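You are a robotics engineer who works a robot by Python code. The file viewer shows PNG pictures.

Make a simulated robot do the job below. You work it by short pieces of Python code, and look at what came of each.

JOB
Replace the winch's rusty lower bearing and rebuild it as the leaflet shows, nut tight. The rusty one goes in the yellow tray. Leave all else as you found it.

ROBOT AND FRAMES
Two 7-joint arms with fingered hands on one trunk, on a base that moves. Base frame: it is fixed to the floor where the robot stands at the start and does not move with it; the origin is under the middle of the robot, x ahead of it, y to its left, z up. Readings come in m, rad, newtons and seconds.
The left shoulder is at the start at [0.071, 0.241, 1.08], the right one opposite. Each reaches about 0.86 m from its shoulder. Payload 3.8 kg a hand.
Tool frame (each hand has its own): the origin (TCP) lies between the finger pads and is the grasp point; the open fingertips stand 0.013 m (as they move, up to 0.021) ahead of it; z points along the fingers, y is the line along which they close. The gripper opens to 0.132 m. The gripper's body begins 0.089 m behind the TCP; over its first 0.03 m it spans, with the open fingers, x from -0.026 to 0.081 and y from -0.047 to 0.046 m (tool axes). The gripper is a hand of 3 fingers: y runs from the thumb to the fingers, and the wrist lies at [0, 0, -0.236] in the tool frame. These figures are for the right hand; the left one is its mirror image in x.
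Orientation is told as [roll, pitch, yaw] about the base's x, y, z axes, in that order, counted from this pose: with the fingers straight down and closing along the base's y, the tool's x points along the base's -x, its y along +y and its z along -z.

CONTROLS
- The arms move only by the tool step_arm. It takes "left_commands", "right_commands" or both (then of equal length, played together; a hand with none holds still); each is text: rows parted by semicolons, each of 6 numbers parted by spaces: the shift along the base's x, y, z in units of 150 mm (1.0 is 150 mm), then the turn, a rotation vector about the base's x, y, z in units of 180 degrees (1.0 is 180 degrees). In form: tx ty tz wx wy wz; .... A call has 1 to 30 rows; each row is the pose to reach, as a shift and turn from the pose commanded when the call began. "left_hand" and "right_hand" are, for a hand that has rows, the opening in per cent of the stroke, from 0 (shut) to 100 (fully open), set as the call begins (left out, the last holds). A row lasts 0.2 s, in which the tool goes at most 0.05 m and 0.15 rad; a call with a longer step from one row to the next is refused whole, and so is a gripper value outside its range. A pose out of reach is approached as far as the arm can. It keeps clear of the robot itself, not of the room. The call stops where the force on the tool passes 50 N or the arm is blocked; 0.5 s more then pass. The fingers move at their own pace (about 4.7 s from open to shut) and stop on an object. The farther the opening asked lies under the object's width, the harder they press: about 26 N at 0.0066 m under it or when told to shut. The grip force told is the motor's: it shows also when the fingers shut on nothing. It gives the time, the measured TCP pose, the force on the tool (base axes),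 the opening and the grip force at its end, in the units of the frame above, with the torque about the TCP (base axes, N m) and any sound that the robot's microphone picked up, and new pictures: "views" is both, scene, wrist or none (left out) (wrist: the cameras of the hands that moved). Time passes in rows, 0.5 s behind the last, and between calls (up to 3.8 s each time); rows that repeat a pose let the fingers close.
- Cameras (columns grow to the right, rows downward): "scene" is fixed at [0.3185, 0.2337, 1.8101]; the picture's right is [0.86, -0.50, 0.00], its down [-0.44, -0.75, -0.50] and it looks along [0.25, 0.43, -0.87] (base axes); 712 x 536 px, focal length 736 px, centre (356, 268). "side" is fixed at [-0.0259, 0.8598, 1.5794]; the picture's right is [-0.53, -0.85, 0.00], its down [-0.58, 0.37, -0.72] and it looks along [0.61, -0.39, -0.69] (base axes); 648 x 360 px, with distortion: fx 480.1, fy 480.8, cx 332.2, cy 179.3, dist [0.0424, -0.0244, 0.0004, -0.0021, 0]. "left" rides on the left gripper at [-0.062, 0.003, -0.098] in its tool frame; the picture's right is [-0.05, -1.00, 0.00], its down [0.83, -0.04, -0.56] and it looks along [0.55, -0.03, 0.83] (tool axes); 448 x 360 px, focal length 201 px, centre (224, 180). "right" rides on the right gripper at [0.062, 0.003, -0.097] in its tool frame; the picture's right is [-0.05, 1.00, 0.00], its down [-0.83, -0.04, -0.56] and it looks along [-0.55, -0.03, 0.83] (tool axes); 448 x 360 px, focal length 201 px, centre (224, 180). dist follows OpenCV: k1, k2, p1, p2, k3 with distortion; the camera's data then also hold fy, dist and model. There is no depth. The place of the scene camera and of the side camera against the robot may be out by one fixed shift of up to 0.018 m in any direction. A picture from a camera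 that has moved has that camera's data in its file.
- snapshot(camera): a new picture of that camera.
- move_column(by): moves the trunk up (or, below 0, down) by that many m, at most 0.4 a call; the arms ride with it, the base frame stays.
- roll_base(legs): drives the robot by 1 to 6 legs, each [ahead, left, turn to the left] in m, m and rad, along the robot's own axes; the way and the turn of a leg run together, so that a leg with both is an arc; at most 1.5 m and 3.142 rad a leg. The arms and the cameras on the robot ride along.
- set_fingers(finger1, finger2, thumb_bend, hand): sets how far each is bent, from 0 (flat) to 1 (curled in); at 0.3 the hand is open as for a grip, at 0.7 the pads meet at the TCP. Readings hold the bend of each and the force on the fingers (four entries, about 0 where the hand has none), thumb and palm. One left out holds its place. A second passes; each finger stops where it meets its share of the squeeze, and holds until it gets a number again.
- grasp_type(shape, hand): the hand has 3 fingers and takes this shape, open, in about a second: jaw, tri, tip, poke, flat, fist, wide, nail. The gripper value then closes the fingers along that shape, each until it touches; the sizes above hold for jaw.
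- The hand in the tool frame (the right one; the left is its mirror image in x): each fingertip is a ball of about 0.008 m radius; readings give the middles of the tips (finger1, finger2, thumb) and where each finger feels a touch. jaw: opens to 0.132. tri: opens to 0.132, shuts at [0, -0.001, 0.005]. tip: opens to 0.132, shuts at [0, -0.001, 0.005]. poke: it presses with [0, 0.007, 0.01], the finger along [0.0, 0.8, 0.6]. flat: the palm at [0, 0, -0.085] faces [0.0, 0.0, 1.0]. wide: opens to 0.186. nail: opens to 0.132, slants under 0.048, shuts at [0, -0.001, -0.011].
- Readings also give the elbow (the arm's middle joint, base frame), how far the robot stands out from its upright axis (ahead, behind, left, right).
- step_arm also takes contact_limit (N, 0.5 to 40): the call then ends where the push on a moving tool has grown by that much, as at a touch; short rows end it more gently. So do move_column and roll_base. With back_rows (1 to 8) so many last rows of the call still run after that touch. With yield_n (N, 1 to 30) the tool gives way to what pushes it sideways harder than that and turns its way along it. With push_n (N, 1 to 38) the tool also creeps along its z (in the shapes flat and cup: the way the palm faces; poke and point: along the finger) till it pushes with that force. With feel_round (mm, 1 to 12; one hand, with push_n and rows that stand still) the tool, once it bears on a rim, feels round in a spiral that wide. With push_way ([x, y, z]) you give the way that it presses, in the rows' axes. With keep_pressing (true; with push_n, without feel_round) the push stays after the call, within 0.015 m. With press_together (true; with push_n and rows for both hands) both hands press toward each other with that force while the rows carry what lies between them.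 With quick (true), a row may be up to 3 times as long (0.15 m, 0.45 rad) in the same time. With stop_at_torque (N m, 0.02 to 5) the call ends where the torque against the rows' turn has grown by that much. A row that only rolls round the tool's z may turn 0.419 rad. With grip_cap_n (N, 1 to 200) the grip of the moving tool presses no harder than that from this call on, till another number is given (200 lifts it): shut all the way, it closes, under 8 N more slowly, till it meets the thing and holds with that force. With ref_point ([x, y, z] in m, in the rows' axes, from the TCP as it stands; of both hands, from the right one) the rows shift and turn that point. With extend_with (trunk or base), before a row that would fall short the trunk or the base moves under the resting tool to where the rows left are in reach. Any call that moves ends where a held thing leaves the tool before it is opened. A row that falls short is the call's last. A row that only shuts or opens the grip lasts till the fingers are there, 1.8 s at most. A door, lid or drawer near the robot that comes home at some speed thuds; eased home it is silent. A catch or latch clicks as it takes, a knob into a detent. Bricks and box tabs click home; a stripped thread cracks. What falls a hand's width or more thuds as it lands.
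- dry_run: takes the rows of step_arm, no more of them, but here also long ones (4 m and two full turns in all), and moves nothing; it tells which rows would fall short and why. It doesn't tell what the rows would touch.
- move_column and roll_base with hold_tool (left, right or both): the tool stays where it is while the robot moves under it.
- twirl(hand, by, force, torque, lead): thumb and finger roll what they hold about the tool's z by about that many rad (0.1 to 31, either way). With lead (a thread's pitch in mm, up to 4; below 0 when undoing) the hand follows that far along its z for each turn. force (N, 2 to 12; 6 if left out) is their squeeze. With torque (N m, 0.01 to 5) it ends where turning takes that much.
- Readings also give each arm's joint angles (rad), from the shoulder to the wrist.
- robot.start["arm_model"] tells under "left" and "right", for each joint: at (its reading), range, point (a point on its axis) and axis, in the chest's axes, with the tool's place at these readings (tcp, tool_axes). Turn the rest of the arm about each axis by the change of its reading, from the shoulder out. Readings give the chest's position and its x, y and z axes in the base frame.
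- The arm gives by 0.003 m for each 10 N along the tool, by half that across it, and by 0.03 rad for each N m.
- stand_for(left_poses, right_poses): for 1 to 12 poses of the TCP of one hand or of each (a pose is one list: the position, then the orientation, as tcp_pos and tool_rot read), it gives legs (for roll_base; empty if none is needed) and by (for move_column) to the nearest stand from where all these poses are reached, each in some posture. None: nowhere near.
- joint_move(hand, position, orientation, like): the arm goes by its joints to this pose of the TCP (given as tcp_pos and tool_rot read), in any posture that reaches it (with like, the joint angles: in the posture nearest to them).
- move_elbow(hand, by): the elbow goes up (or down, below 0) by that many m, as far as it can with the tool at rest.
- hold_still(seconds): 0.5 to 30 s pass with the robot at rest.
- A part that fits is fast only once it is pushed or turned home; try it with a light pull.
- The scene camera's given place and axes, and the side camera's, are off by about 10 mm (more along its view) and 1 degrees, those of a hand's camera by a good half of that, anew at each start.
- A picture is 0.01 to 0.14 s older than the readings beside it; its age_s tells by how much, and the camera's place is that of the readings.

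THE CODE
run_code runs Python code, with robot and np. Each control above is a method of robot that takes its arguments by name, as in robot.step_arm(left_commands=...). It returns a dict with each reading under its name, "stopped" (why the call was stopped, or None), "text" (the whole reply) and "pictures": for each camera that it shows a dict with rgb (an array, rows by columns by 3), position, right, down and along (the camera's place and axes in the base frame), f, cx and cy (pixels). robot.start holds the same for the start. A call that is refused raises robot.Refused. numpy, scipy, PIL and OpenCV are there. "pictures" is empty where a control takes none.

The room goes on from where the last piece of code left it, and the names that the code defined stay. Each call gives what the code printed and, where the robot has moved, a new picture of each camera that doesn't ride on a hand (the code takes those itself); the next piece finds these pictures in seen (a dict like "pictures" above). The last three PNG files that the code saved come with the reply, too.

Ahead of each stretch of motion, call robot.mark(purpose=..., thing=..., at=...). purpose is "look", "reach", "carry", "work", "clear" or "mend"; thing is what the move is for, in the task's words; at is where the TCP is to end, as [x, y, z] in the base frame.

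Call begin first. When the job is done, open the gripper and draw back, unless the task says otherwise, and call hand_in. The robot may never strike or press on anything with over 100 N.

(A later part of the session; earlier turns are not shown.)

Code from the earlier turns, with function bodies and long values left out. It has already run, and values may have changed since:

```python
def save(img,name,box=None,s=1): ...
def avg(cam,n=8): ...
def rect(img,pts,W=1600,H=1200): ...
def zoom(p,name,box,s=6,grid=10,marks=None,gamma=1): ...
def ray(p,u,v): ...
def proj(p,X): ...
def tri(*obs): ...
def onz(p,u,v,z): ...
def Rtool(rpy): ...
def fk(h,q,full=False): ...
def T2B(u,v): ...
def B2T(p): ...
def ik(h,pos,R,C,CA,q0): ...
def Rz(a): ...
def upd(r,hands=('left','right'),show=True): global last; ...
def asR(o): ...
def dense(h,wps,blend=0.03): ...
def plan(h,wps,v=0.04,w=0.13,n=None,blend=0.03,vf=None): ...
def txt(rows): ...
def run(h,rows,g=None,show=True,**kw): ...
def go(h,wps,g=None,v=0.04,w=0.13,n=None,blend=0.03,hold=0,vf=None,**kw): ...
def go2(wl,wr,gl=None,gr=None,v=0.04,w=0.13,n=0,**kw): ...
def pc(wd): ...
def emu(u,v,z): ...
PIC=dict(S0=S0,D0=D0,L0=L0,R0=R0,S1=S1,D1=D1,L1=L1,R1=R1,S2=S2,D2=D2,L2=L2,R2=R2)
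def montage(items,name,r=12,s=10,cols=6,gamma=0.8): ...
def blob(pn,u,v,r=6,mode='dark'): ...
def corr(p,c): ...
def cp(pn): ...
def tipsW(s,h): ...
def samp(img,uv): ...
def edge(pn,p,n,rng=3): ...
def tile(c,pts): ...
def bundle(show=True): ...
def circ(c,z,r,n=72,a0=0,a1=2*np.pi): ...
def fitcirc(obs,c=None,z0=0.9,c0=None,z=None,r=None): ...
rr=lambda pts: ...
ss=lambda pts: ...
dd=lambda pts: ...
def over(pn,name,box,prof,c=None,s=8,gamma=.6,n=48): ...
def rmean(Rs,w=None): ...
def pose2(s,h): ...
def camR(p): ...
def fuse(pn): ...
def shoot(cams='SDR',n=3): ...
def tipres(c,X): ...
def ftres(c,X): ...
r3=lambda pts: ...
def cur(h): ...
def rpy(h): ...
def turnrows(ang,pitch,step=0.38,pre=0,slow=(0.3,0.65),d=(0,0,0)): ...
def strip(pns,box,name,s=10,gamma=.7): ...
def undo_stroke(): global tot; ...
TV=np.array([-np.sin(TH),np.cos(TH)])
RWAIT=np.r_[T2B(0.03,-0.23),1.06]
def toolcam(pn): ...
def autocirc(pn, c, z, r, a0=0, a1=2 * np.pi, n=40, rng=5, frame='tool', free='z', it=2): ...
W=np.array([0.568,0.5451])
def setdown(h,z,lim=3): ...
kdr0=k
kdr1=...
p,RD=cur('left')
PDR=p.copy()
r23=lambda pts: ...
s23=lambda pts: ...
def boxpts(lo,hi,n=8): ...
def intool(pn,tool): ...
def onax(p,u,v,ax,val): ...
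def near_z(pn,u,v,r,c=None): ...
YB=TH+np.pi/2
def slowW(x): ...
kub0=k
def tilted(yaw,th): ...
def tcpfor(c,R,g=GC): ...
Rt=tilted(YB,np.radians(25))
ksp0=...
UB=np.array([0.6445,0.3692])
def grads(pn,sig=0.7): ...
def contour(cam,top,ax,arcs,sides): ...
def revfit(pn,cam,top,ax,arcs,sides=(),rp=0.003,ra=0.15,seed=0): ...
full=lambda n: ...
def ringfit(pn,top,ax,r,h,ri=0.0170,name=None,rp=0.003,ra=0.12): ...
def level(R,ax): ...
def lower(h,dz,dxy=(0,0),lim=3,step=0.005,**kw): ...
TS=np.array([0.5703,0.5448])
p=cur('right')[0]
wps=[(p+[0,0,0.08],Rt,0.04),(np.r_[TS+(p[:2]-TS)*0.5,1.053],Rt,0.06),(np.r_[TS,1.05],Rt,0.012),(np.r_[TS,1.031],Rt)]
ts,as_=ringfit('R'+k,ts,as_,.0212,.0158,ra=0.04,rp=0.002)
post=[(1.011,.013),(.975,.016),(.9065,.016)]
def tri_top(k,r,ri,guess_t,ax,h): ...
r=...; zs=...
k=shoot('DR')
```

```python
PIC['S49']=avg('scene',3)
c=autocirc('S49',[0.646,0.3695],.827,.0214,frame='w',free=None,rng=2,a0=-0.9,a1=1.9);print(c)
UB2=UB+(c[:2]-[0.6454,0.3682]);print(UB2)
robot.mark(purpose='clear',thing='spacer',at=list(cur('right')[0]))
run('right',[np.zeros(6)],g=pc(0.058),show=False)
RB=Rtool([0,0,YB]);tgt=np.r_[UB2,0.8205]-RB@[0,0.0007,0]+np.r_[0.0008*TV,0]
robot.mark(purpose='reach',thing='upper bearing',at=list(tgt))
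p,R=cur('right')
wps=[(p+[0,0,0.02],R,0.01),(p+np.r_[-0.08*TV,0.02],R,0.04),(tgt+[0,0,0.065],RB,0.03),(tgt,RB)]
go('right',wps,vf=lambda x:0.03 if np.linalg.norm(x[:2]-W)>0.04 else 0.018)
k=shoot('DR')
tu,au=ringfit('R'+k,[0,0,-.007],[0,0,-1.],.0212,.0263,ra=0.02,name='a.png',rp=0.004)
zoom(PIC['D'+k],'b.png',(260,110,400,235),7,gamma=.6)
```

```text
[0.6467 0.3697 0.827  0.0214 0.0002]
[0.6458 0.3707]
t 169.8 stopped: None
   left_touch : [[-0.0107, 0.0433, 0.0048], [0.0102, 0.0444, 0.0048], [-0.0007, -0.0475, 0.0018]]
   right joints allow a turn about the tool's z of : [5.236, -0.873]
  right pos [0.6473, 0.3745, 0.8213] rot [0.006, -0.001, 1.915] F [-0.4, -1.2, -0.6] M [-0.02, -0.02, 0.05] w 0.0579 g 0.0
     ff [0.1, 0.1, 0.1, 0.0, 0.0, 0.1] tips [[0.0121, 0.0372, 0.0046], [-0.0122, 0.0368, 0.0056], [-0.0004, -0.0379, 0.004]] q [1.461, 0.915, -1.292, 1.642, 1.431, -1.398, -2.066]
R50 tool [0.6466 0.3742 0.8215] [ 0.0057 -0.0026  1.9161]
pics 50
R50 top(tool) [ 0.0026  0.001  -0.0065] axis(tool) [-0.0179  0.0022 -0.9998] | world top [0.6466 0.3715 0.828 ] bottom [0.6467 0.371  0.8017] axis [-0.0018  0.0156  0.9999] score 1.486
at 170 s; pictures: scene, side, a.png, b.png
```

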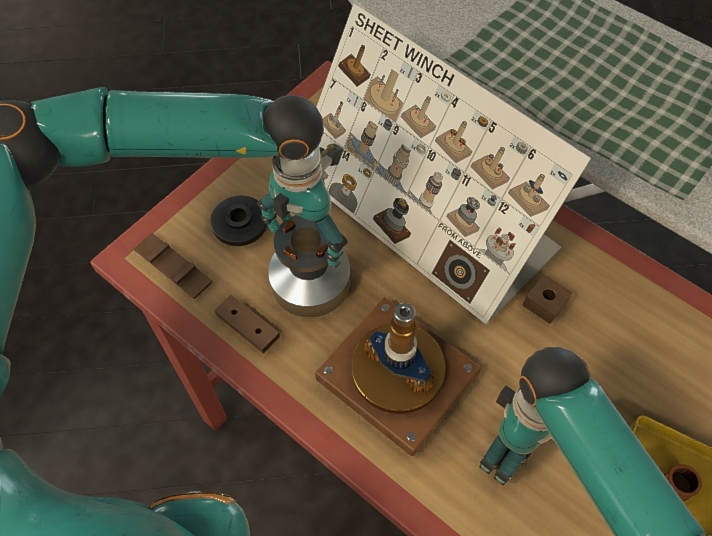

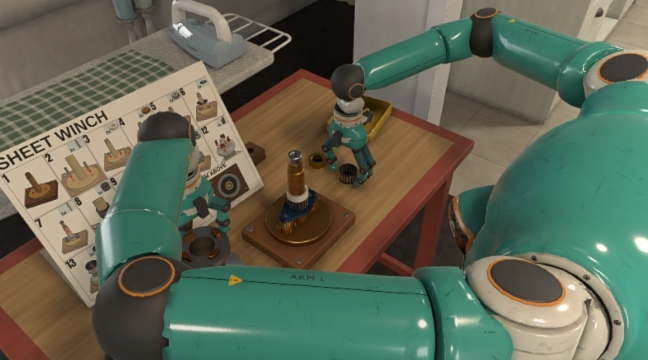

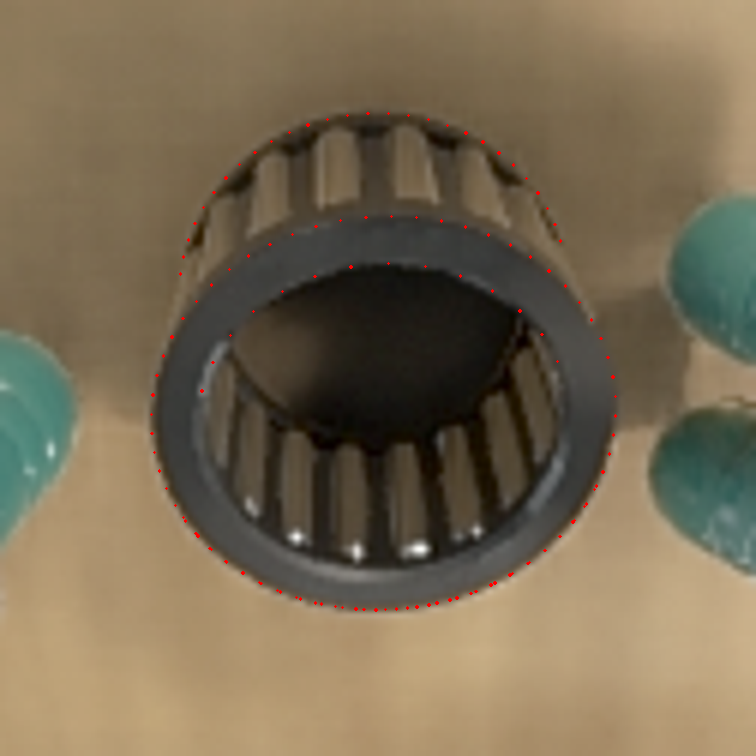

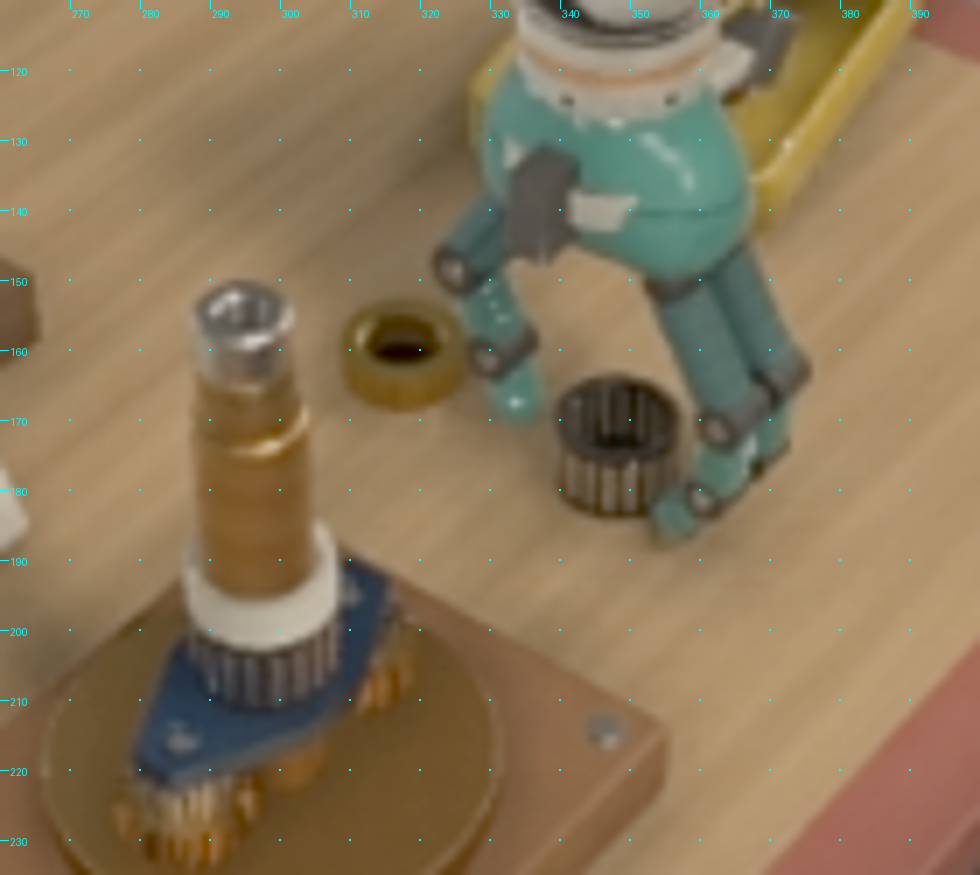

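```python
R=cur('right')[1];d=np.r_[R@[0.0014,0.0002,0.0003],0,0,0]
r=run('right',[d]*6,g=0,grip_cap_n=12)
k=shoot('R')
tu,au=ringfit('R'+k,[0.001,0,-.007],[0,0,-1.],.0212,.0263,ra=0.06,rp=0.003)
WA=np.array([0.5684,0.5452])
if r['right_width']>0.03 and au[2]<-0.998:
    bu=tu+[0.0,0,0.0263]
    robot.mark(purpose='carry',thing='upper bearing',at=list(tcpfor([*WA,0.9225],RB,bu)))
    p=cur('right')[0];T=tcpfor([*WA,1.019],RB,bu)-np.r_[0.001*TV,0]
    wps=[(p+[0,0,0.08],RB,0.04),(np.r_[(T+(p-T)*0.55)[:2],T[2]+0.022],RB,0.06),(T+[0,0,0.02],RB,0.012),(T,RB)]
    go('right',wps,vf=slowW)
    k=shoot('DR')
    tu,au=ringfit('R'+k,tu,au,.0212,.0263,ra=0.04,rp=0.002)
    zoom(PIC['R'+k],'a.png',(170,60,300,220),5,marks=np.vstack([revfit.P]+[proj(cp('R'+k),circ(WA,z,r,30)) for z,r in [(.9225,.0208),(.975,.016),(1.011,.013)]]),gamma=.7)
    zoom(PIC['D'+k],'b.png',(260,110,340,225),8,gamma=.6)
```

```text
t 171.5 stopped: None
   left_mean force : [0.01, 0.35, -7.19]
   left_touch : [[-0.0101, 0.0421, 0.0053], [0.0094, 0.0437, 0.0058], [0.0007, -0.0472, 0.0018]]
   right_mean force : [-0.05, 0.13, 0.26]
   right_touch : [[0.0093, 0.021, 0.0049], [-0.0078, 0.0192, 0.0056], [0.0009, -0.0186, 0.0042]]
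   right joints allow a turn about the tool's z of : [5.236, -0.873]
  right pos [0.646, 0.3713, 0.8205] rot [0.006, -0.003, 1.915] F [0.0, 0.5, 0.1] M [-0.03, -0.01, 0.01] w 0.0343 g 8.7
     ff [4.4, 4.1, 0.1, 0.1, 8.1, 0.1] tips [[0.0121, 0.0268, 0.0054], [-0.0122, 0.0245, 0.005], [0.0006, -0.0254, 0.0038]] q [1.456, 0.92, -1.293, 1.646, 1.428, -1.396, -2.068]
R51 tool [0.6462 0.3719 0.8203] [ 0.0055 -0.0021  1.9162]
pics 51
R51 top(tool) [ 0.0012  0.0018 -0.0083] axis(tool) [-0.0094  0.0032 -1.    ] | world top [0.645  0.3703 0.8286] bottom [0.645  0.3701 0.8023] axis [-0.0003  0.0076  1.    ] score 1.375
t 174.5 stopped: None
   left_touch : [[-0.0095, 0.0431, 0.0048], [0.0096, 0.0442, 0.0054], [0.0004, -0.0464, 0.0018]]
   right_touch : [[0.0085, 0.0223, 0.0051], [-0.0071, 0.0196, 0.0049], [0.0016, -0.0193, 0.0036]]
   right joints allow a turn about the tool's z of : [4.887, -1.047]
  right pos [0.5703, 0.5451, 1.0356] rot [-0.003, -0.002, 1.911] F [0.0, 0.1, -0.8] M [-0.03, 0.0, -0.01] w 0.0341 g 12.5
     ff [6.1, 5.6, 0.0, 0.0, 11.1, 0.0] tips [[0.0119, 0.0263, 0.0049], [-0.0122, 0.0245, 0.005], [0.0006, -0.0254, 0.0038]] q [1.929, 0.529, -1.168, 1.354, 1.679, -1.733, -1.848]
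R52 tool [0.5702 0.5456 1.0363] [-0.0029 -0.0009  1.9107]
pics 52
R52 top(tool) [ 0.0012  0.0019 -0.0083] axis(tool) [-0.004   0.0109 -0.9999] | world top [0.5688 0.5438 1.0446] bottom [0.5692 0.5439 1.0183] axis [-0.014  -0.0017  0.9999] score 1.413
at 175 s; pictures: scene, side, a.png, b.png
```

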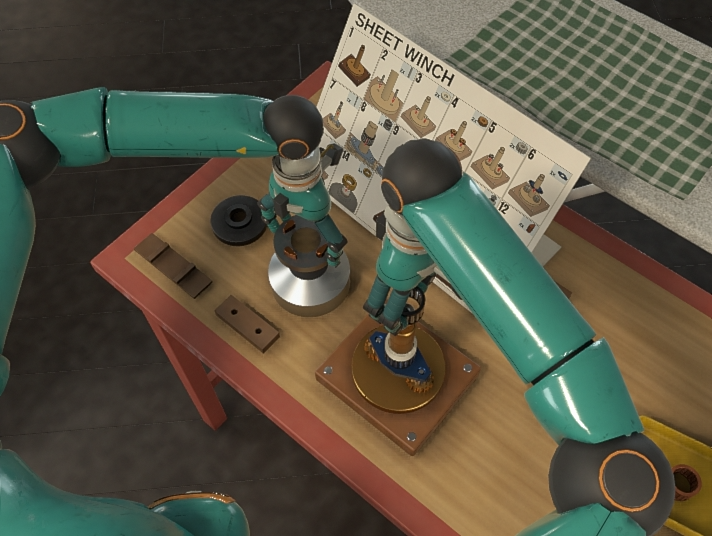

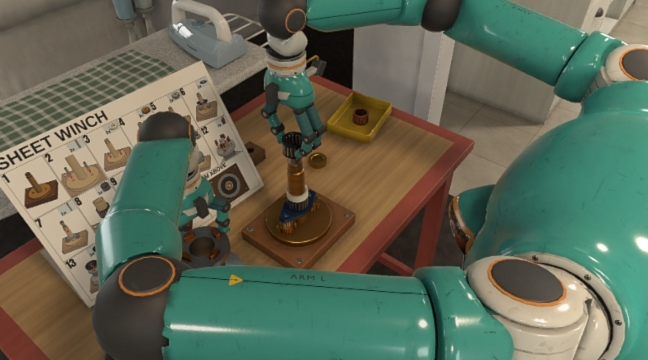

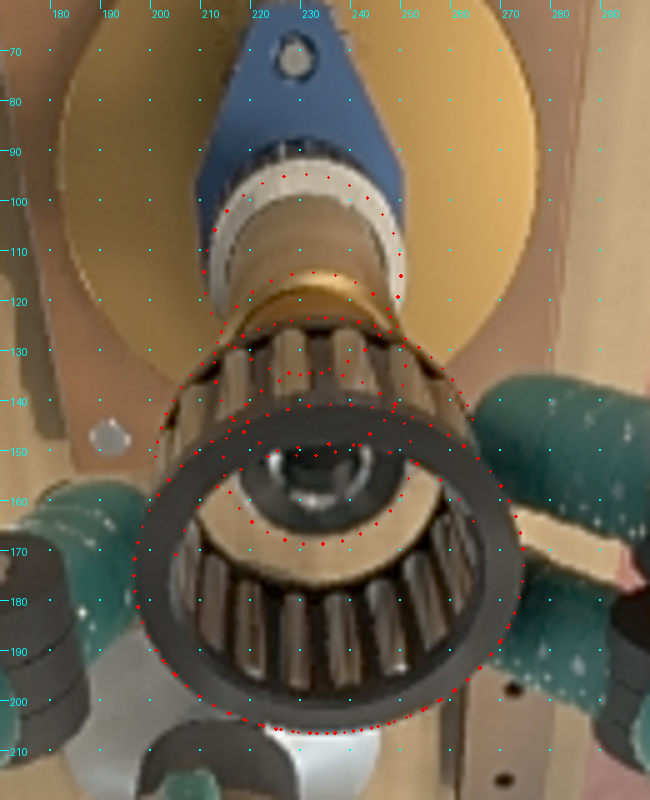

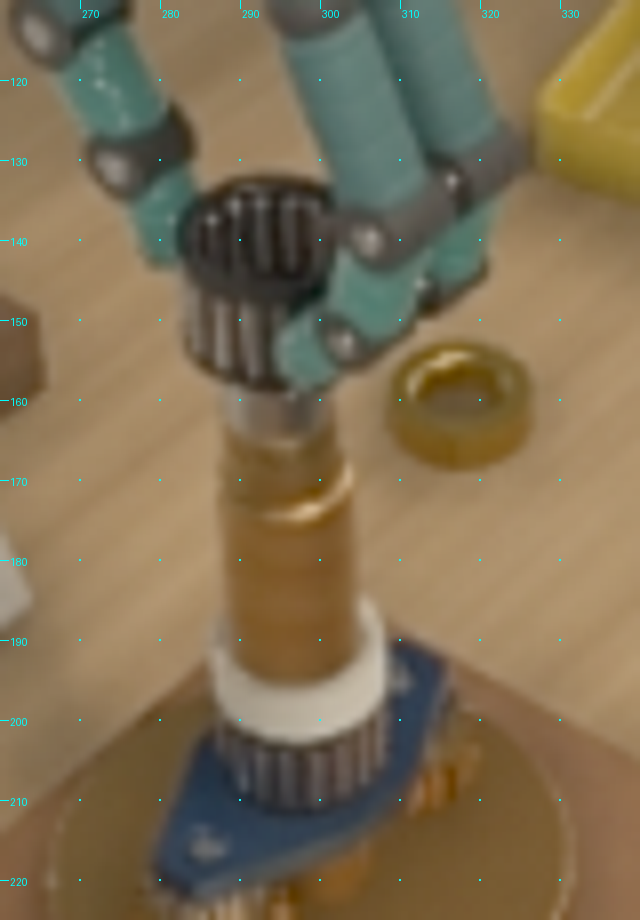

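```python
zs=[.004,.012,.022,.032,.042,.052,.06]
r=run('right',[[-0.0007,0.0008,-z,0,0,0] for z in zs],contact_limit=3.5)
print(cur('right')[0])
if r['stopped'] is None:
    F=np.array(r['right_contact_force'][:2]);dxy=F*0.0002*(np.linalg.norm(F)>1)
    dz=cur('right')[0][2]-0.9407
    zs=list(np.arange(.01,dz-.006,.01))+[dz-.004,dz-.0015,dz,dz+.001]
    r=run('right',[[*dxy,-z,0,0,0] for z in zs],contact_limit=3.5)
k=shoot('DR');kub5=k
strip(['R'+kub0,'R'+k],(160,80,320,250),'a.png',5)
strip(['D24','D'+k],(260,130,340,235),'b.png',8)
```

```text
t 177.3 stopped: None
   left_touch : [[-0.0101, 0.0436, 0.0048], [0.0103, 0.0439, 0.0048], [-0.0003, -0.0468, 0.0032]]
   right_touch : [[0.0088, 0.0221, 0.0053], [-0.0077, 0.0201, 0.0044], [0.0018, -0.0198, 0.0039]]
   right joints allow a turn about the tool's z of : [4.887, -1.047]
  right pos [0.5699, 0.5469, 0.9765] rot [-0.003, -0.002, 1.911] F [0.7, -0.1, -0.9] M [0.0, 0.01, 0.01] w 0.0341 g 11.6
     ff [6.1, 5.5, 0.0, 0.0, 11.5, 0.0] tips [[0.0119, 0.0263, 0.0049], [-0.0122, 0.0245, 0.005], [0.0006, -0.0254, 0.0038]] q [1.84, 0.517, -1.225, 1.4, 1.614, -1.639, -1.831]
[0.5692 0.5466 0.9762]
t 179.4 stopped: None
   left_touch : [[-0.0095, 0.0425, 0.0049], [0.0098, 0.0436, 0.0044], [0.0004, -0.0464, 0.0026]]
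   right_touch : [[0.0095, 0.022, 0.0051], [-0.0072, 0.0197, 0.0047], [0.001, -0.0193, 0.0044]]
   right joints allow a turn about the tool's z of : [4.712, -1.047]
  right pos [0.5709, 0.5465, 0.9403] rot [-0.003, -0.002, 1.911] F [0.1, 0.6, 1.0] M [-0.03, 0.04, -0.01] w 0.0347 g 11.6
     ff [6.5, 5.8, 0.0, 0.1, 11.4, 0.0] tips [[0.0119, 0.0263, 0.0049], [-0.0122, 0.0245, 0.005], [0.0006, -0.0254, 0.0038]] q [1.785, 0.501, -1.25, 1.405, 1.567, -1.595, -1.829]
R53 tool [0.5692 0.5464 0.9409] [-0.0025 -0.0009  1.9108]
pics 53
at 179 s; pictures: scene, side, a.png, b.png
```

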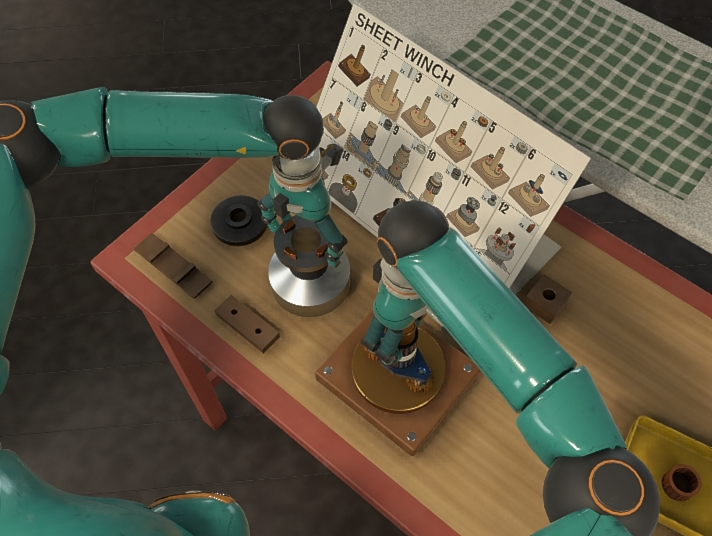

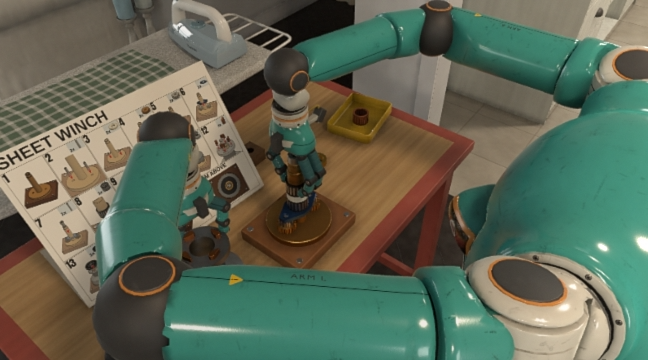

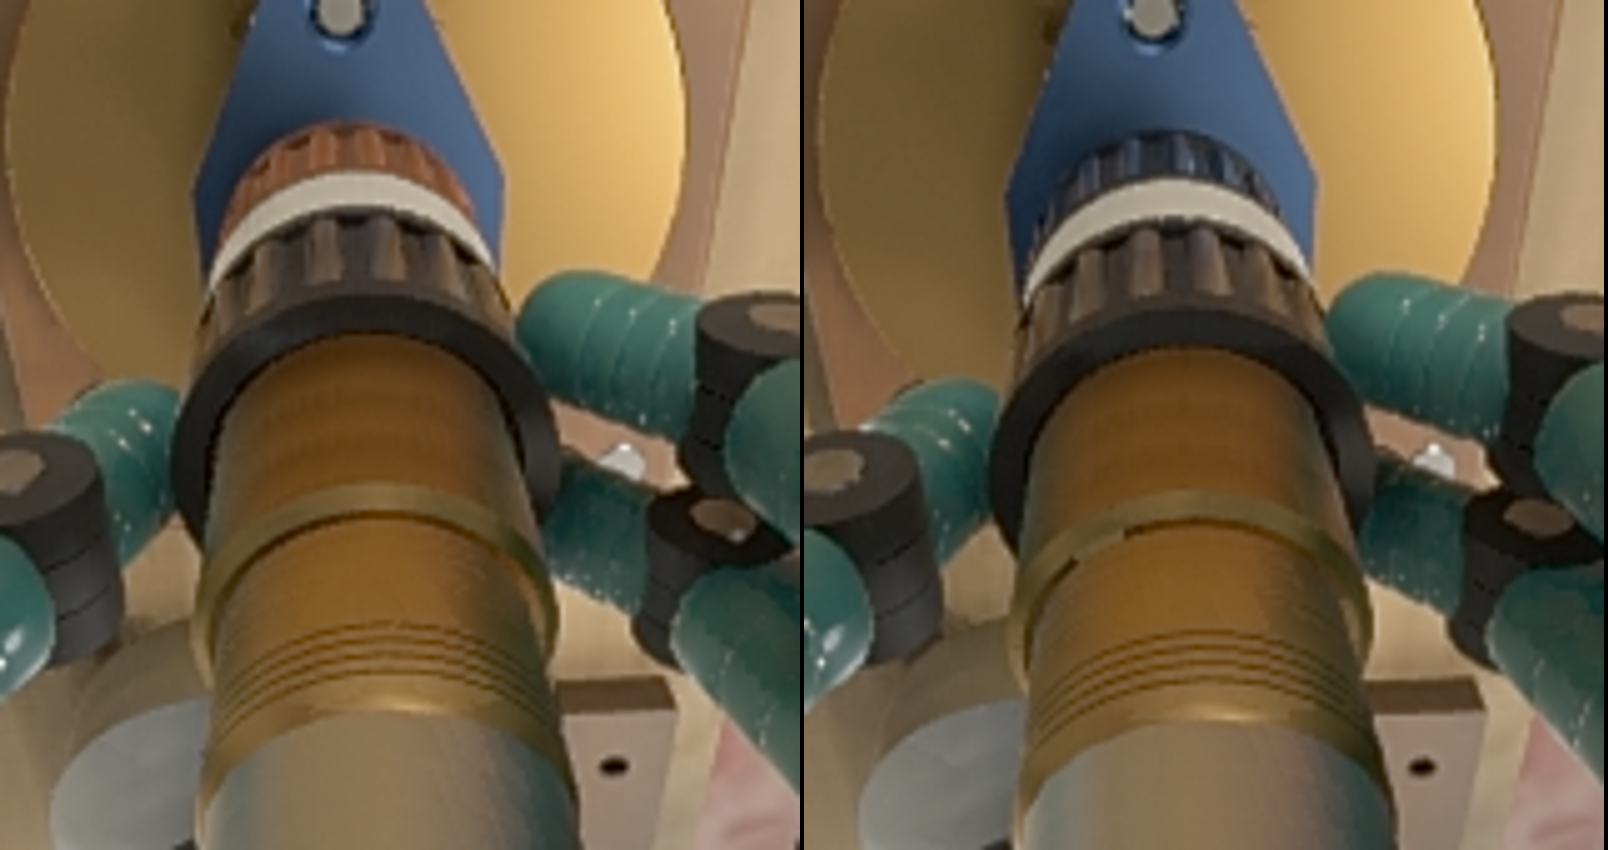

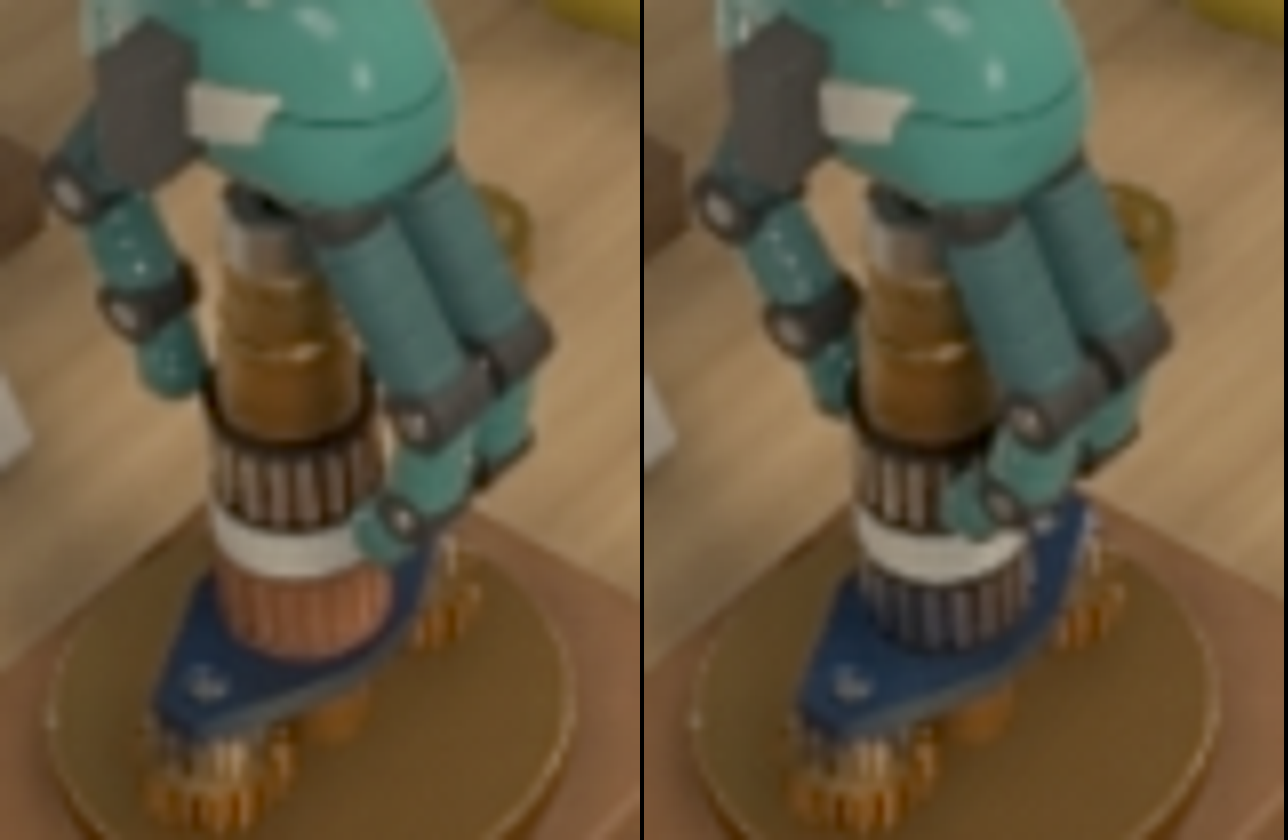

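```python
k=shoot('L');fl=autocirc('L'+k,[0,-0.001],-.002,.0457);print('flange in tool',fl)
strip(['L'+kdr1,'L'+k],(130,30,330,240),'c.png',4)
robot.mark(purpose='clear',thing='upper bearing',at=list(RWAIT))
run('right',[np.zeros(6)],g=pc(0.062),show=False)
if abs(fl[2]+0.0014)<0.0012:
    p,R=cur('right');rr_=plan('right',[(p+[0,0,0.035],RB,0.015),(p+np.r_[-0.07*TV,0.08],RB,0.04),(RWAIT,RB)],v=0.03)
    pl,Rl=cur('left');TD=np.r_[PDR[:2]+[-0.0003,0.0003],1.146]
    rl=plan('left',[(pl+[0,0,0.225],RD,0.06),(TD+[0,0,0.008],RD,0.006),(TD,RD)],v=0.028)
    rr_=np.vstack([rr_]+[rr_[-1]]*(len(rl)-len(rr_)))
    for x in rl: 
        q=pl+x[:3]; print(round(np.linalg.norm(q[:2]-W),3),round(q[2]-.123,3),end=' | ')
    t=robot.dry_run(left_commands=txt(rl),right_commands=txt(rr_))['text'];print(t)
    if 'every row' in t:
        robot.mark(purpose='carry',thing='drum',at=[*TD[:2],0.965])
        upd(robot.step_arm(left_commands=txt(rl),right_commands=txt(rr_)))
        k=shoot('SLR');kdr3=k
        print('flange in tool',autocirc('L'+k,[0,-0.001],-.002,.0457))
        strip(['R'+kdr1,'R'+k],(200,170,330,360),'a.png',6)
        strip(['S'+kdr1,'S'+k],(340,200,480,420),'b.png',5)
```

```text
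L54 tool [0.537  0.7505 0.9227] [-0.0051  0.0024  0.3475]
pics 54
flange in tool [ 0.0005 -0.0013 -0.0018  0.0457  0.0001]
0.208 0.809 | 0.208 0.83 | 0.208 0.857 | 0.208 0.885 | 0.208 0.912 | 0.208 0.939 | 0.208 0.967 | 0.203 0.994 | 0.187 1.015 | 0.162 1.025 | 0.134 1.027 | 0.107 1.028 | 0.08 1.029 | 0.052 1.029 | 0.025 1.03 | 0.005 1.031 | 0.002 1.023 | every row is in reach
left fingertips at the last pose, as now bent (base frame): [[0.565, 0.595, 1.14], [0.542, 0.588, 1.14], [0.588, 0.497, 1.141]]
right fingertips at the last pose, as now bent (base frame): [[0.642, 0.314, 1.054], [0.634, 0.337, 1.054], [0.711, 0.352, 1.055]]
t 184.5 stopped: None
   left_touch : [[-0.0099, 0.0429, 0.005], [0.0098, 0.0438, 0.0045], [0.0006, -0.0469, 0.002]]
   left joints allow a turn about the tool's z of : [2.443, -4.014]
   right joints allow a turn about the tool's z of : [5.236, -0.698]
  left pos [0.5705, 0.5465, 1.1451] rot [-0.004, 0.002, 0.345] F [0.4, 0.0, -9.1] M [0.01, 0.04, 0.02] w 0.0795 g 25.4
     ff [13.8, 13.4, 0.0, 0.0, 26.8, 0.0] tips [[-0.0119, 0.0481, 0.0053], [0.0121, 0.0486, 0.0052], [-0.0004, -0.0511, 0.0043]] q [2.176, 0.707, -1.286, 1.307, -1.199, 1.791, -0.471]
  right pos [0.6741, 0.3362, 1.0598] rot [0.002, 0.004, 1.911] F [0.4, 0.1, 0.2] M [0.01, 0.02, -0.02] w 0.0613 g 0.0
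     ff [0.0, 0.0, 0.0, 0.0, 0.1, 0.0] tips [[0.0117, 0.0388, 0.0051], [-0.0123, 0.0402, 0.0047], [-0.0004, -0.0394, 0.0041]] q [1.798, 1.098, -1.114, 1.59, 1.751, -1.785, -2.18]
L55 tool [0.5699 0.5465 1.145 ] [-0.0027  0.0024  0.3465]
R55 tool [0.6729 0.3372 1.0596] [0.0022 0.0031 1.911 ]
pics 55
flange in tool [ 0.0006 -0.0013 -0.0012  0.0457  0.0001]
at 184 s; pictures: scene, side, c.png, a.png, b.png
```

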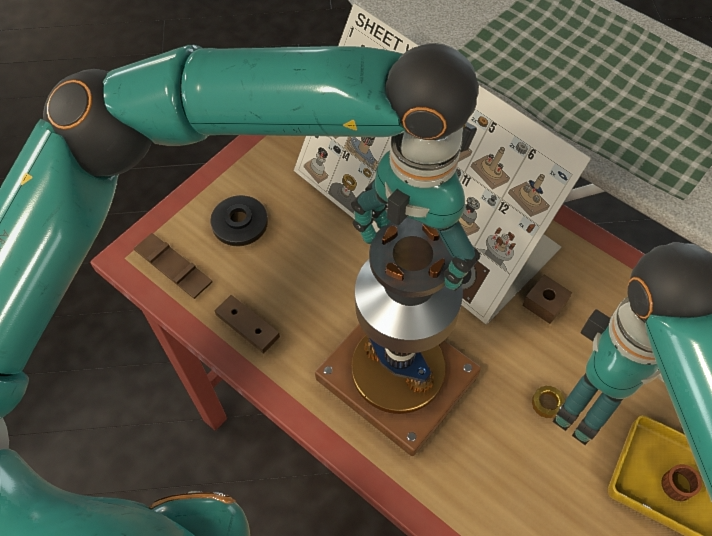

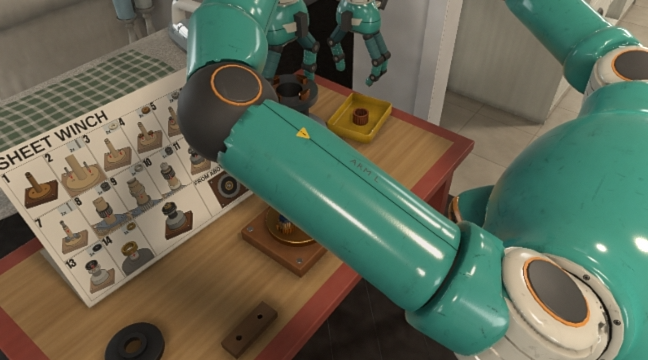

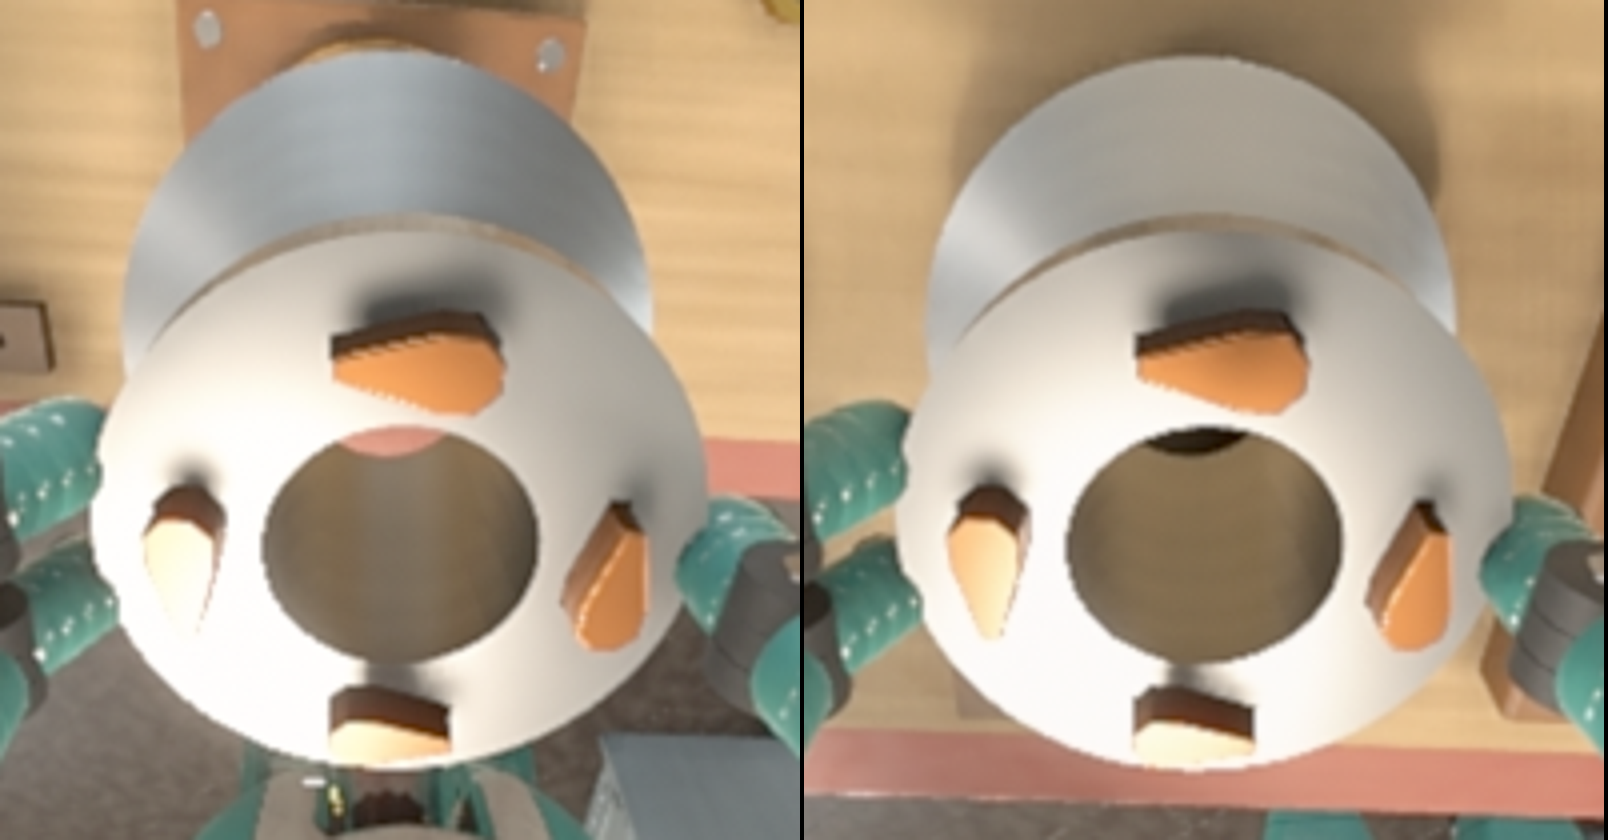

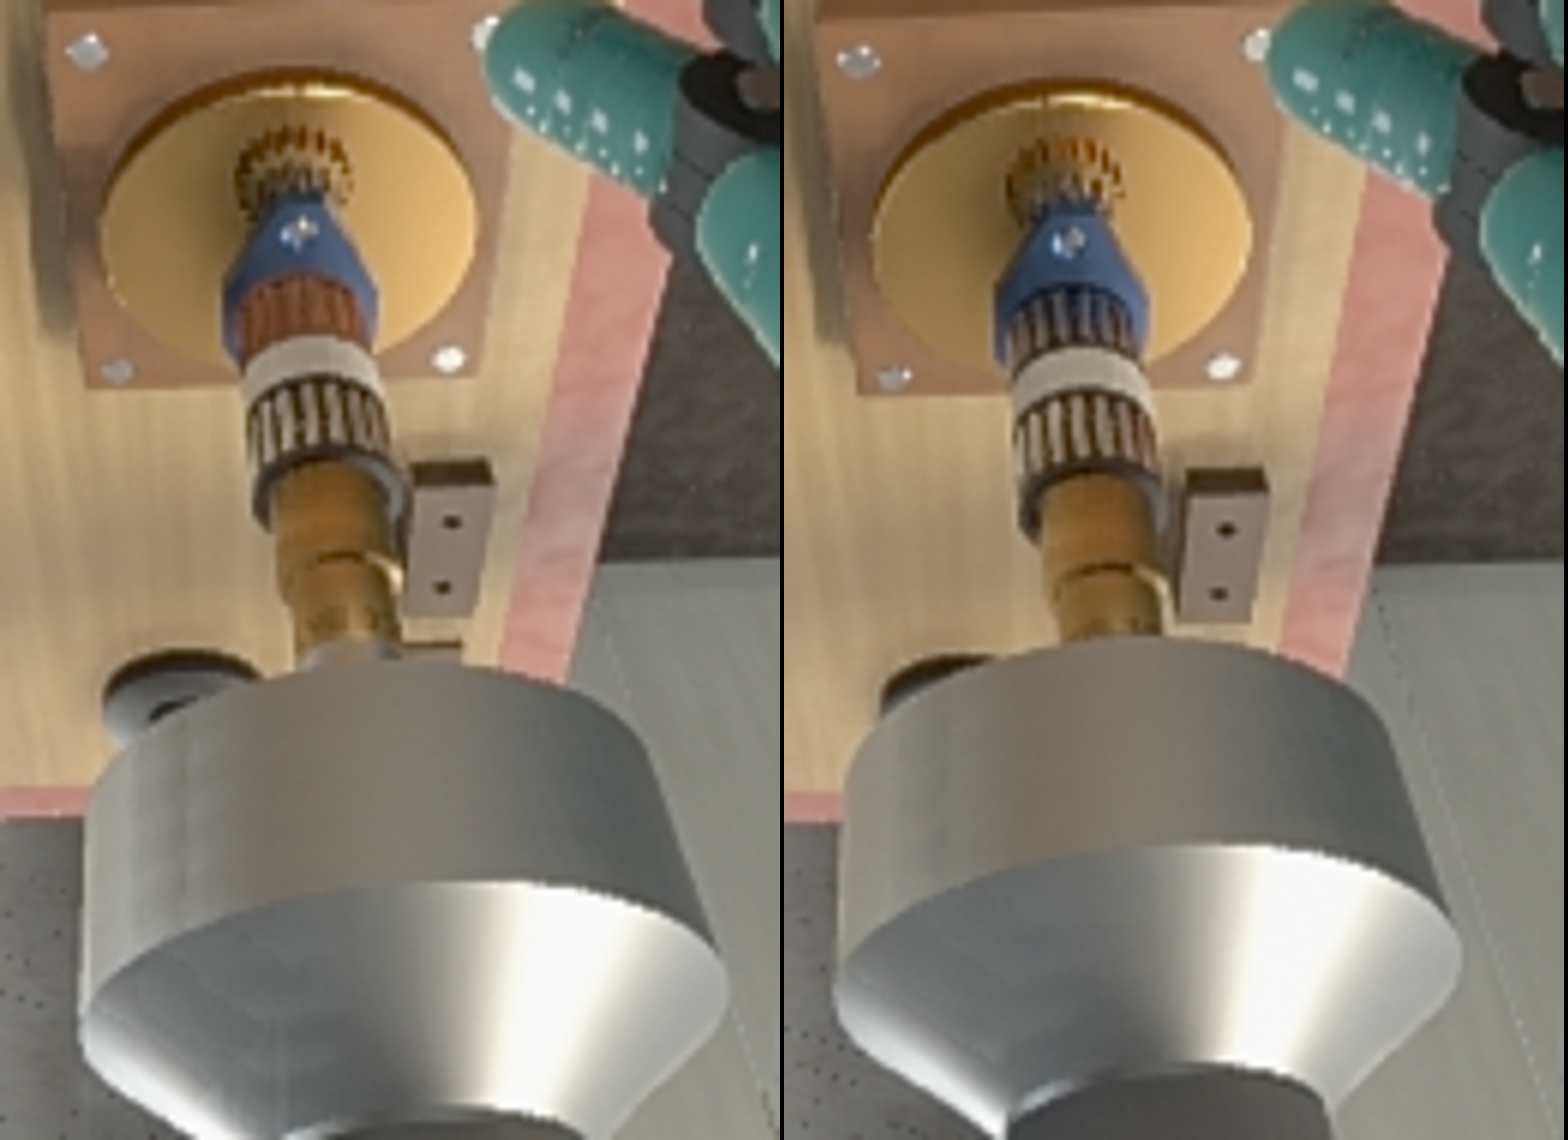

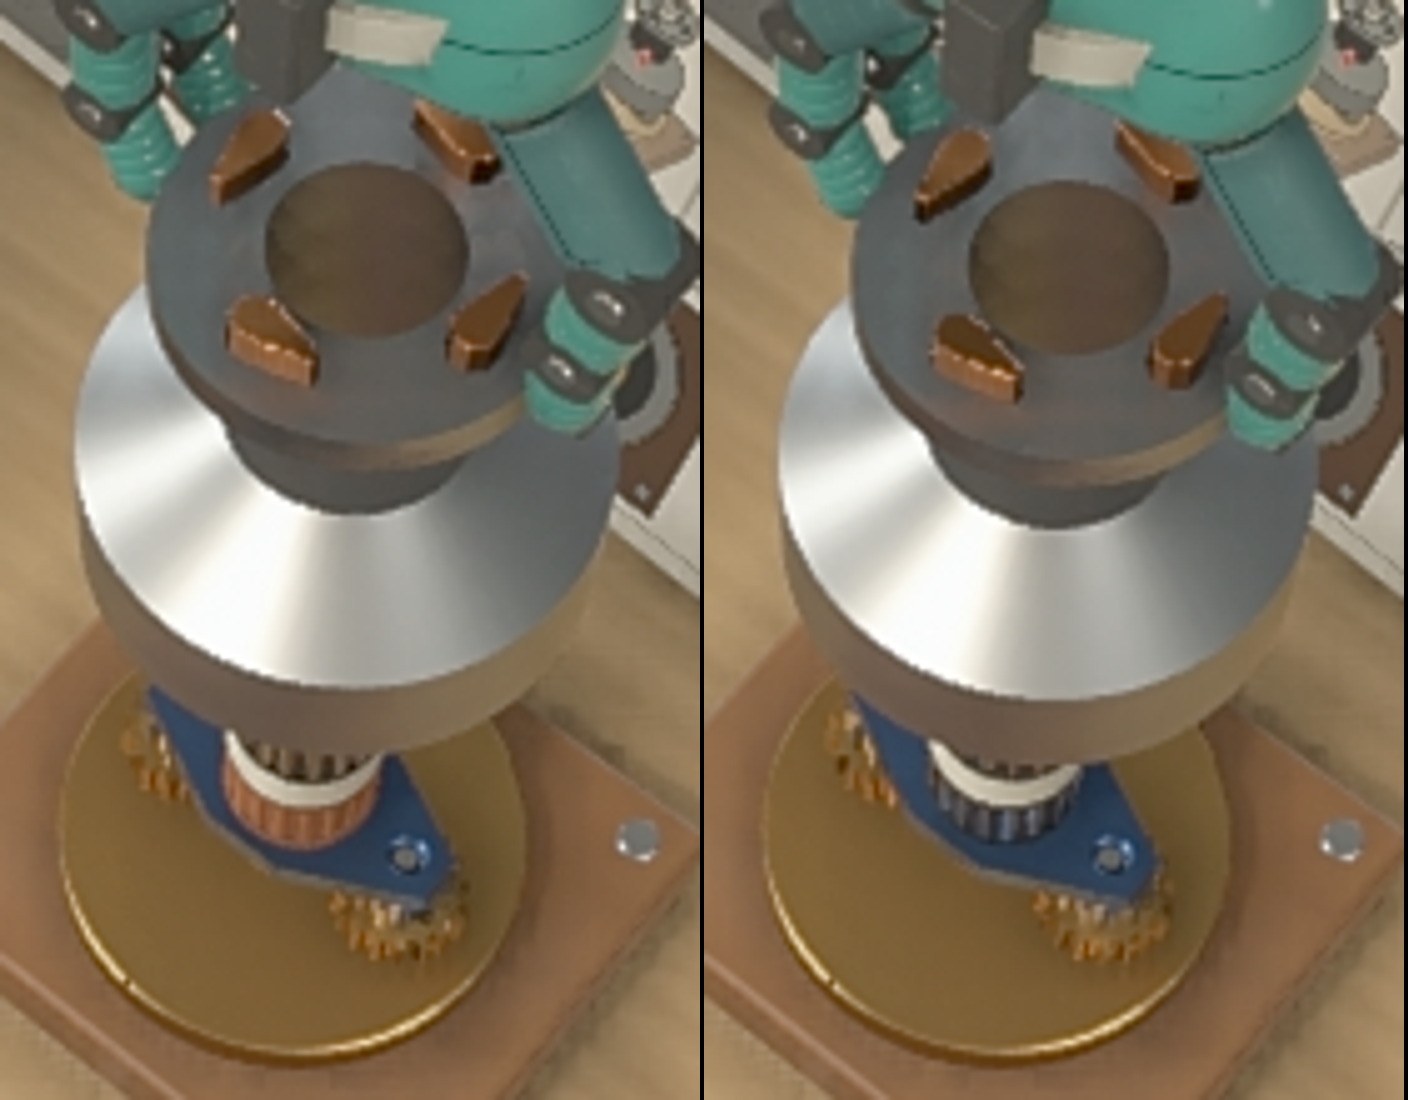

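```python
def skirt(k):
    z=PIC['L'+k]['tool'][0][2]-0.0835 if k!='19' else .8825
    a=autocirc('S'+k,W,z,.0625,a0=1.9,a1=5.0,frame='w',free=None,rng=2.5)
    b=autocirc('L'+k,[0,-.001],.0835,.0625,a0=np.pi-1.35,a1=np.pi+1.35,free=None,rng=3)
    tp,tR=PIC['L'+k]['tool'];print(k,'scene',a,'left cam',b[:2],tp+tR@b[:3]);return a[:2]
s0=skirt('19');skirt('21');skirt('22');s1=skirt(kdr3)
dxy=s0-s1;print(dxy)
if np.linalg.norm(dxy)<0.002:
    p,R=cur('left')
    go('left',[(np.r_[p[:2]+0.7*dxy,1.04],R)],v=0.015)
    k=shoot('SLR');kdr4=k;s2=skirt(k);print(s0-s2)
    zoom(PIC['L'+k],'a.png',(130,30,330,240),4,gamma=.7)
```

```text
19 scene [0.5682 0.545  0.8825 0.0625 0.0001] left cam [ 0.0001 -0.0026] [0.5685 0.5446 0.8825]
21 scene [0.569  0.5435 0.9022 0.0625 0.0001] left cam [ 0.0011 -0.001 ] [0.5688 0.5441 0.9022]
22 scene [0.5706 0.545  1.0694 0.0625 0.0002] left cam [ 0.0007 -0.0009] [0.5695 0.5446 1.0694]
55 scene [0.5709 0.5457 1.0615 0.0625 0.0002] left cam [ 0.     -0.0006] [0.57   0.5456 1.0615]
[-0.0026 -0.0007]
at 184 s; pictures: none, as the robot has not moved
```

```python
p,R=cur('left')
go('left',[(np.r_[p[:2]+[-0.0011,-0.0005],1.04],R)],v=0.015)
k=shoot('SLR');kdr4=k;s2=skirt(k);print(s0-s2)
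zoom(PIC['L'+k],'a.png',(130,30,330,240),4,gamma=.7)
```

```text
t 186.8 stopped: None
   left_touch : [[-0.0099, 0.0429, 0.0048], [0.01, 0.0437, 0.0047], [0.0006, -0.0474, 0.0028]]
   left joints allow a turn about the tool's z of : [2.618, -3.491]
  left pos [0.5678, 0.546, 1.0402] rot [-0.004, 0.002, 0.345] F [-0.5, 0.4, -9.2] M [0.0, 0.03, -0.03] w 0.0795 g 26.0
     ff [13.7, 13.5, 0.0, 0.0, 26.8, 0.1] tips [[-0.0119, 0.0481, 0.0053], [0.0121, 0.0486, 0.0052], [-0.0004, -0.0511, 0.0043]] q [2.014, 0.728, -1.354, 1.494, -1.3, 1.604, -0.394]
L56 tool [0.5682 0.5457 1.0399] [-0.0029  0.0017  0.3473]
R56 tool [0.6736 0.3365 1.0595] [0.002  0.0029 1.9108]
pics 56
56 scene [0.5688 0.5457 0.9564 0.0625 0.0001] left cam [-0.0001 -0.0007] [0.5684 0.5448 0.9564]
[-0.0005 -0.0007]
at 187 s; pictures: scene, side, a.png
```

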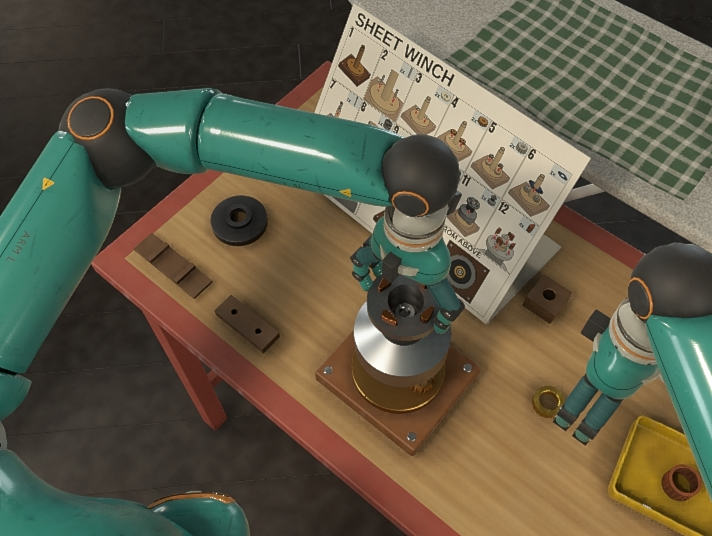

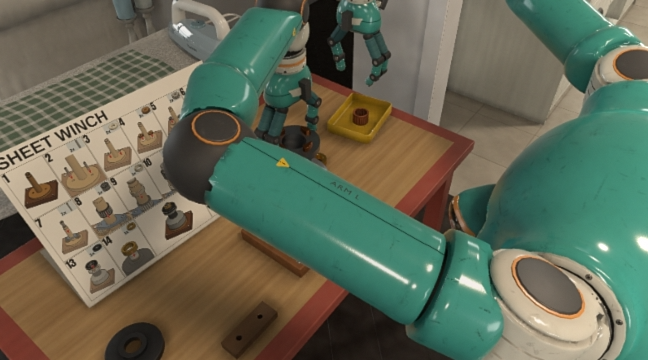

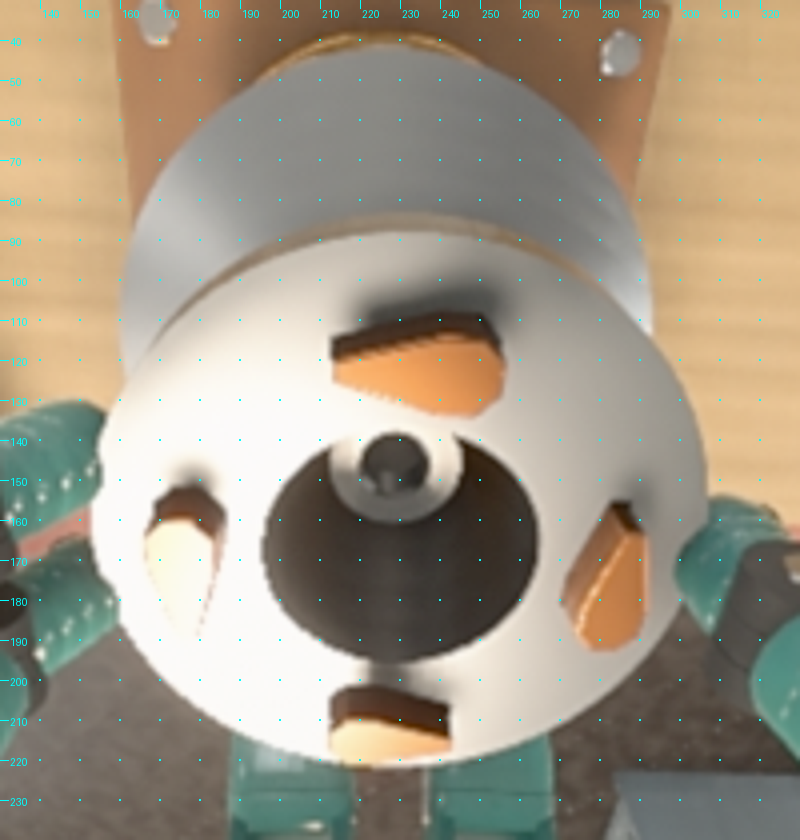

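```python
dz=cur('left')[0][2]-0.9658
zs=list(np.arange(.008,dz-.006,.008))+[dz-.004,dz-.0015,dz,dz+.0015,dz+.003]
r=run('left',[[0.0002,0,-z,0,0,0] for z in zs],contact_limit=8)
k=shoot('SLR');kdr5=k;skirt(k)
print('flange in tool',autocirc('L'+k,[0,-0.001],-.002,.0457))
strip(['L'+kdr0,'L'+k],(130,30,330,260),'c.png',4)
strip(['R19','R'+k],(205,165,305,290),'a.png',8)
strip(['S19','S'+k],(345,280,460,420),'b.png',7)
```

```text
t 190.6 stopped: None
   left_touch : [[-0.0102, 0.0435, 0.0045], [0.0097, 0.0438, 0.0048], [-0.0004, -0.0478, 0.0014]]
   left joints allow a turn about the tool's z of : [2.618, -4.014]
  left pos [0.5693, 0.5461, 0.9665] rot [-0.004, 0.001, 0.348] F [0.0, 1.4, -4.4] M [-0.06, 0.01, -0.01] w 0.0795 g 25.9
     ff [14.0, 13.8, 0.0, 0.1, 26.1, 0.0] tips [[-0.0119, 0.0481, 0.0053], [0.0121, 0.0486, 0.0052], [-0.0004, -0.0511, 0.0043]] q [1.901, 0.703, -1.407, 1.541, -1.403, 1.489, -0.367]
L57 tool [0.5697 0.5456 0.966 ] [-0.0044  0.0002  0.3481]
R57 tool [0.6734 0.3367 1.0598] [0.0017 0.0029 1.9109]
pics 57
57 scene [0.5685 0.5445 0.8825 0.0625 0.0001] left cam [ 0.0013 -0.0009] [0.5688 0.544  0.8825]
flange in tool [ 0.0003 -0.0011 -0.0021  0.0457  0.0002]
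at 191 s; pictures: scene, side, c.png, a.png, b.png
```

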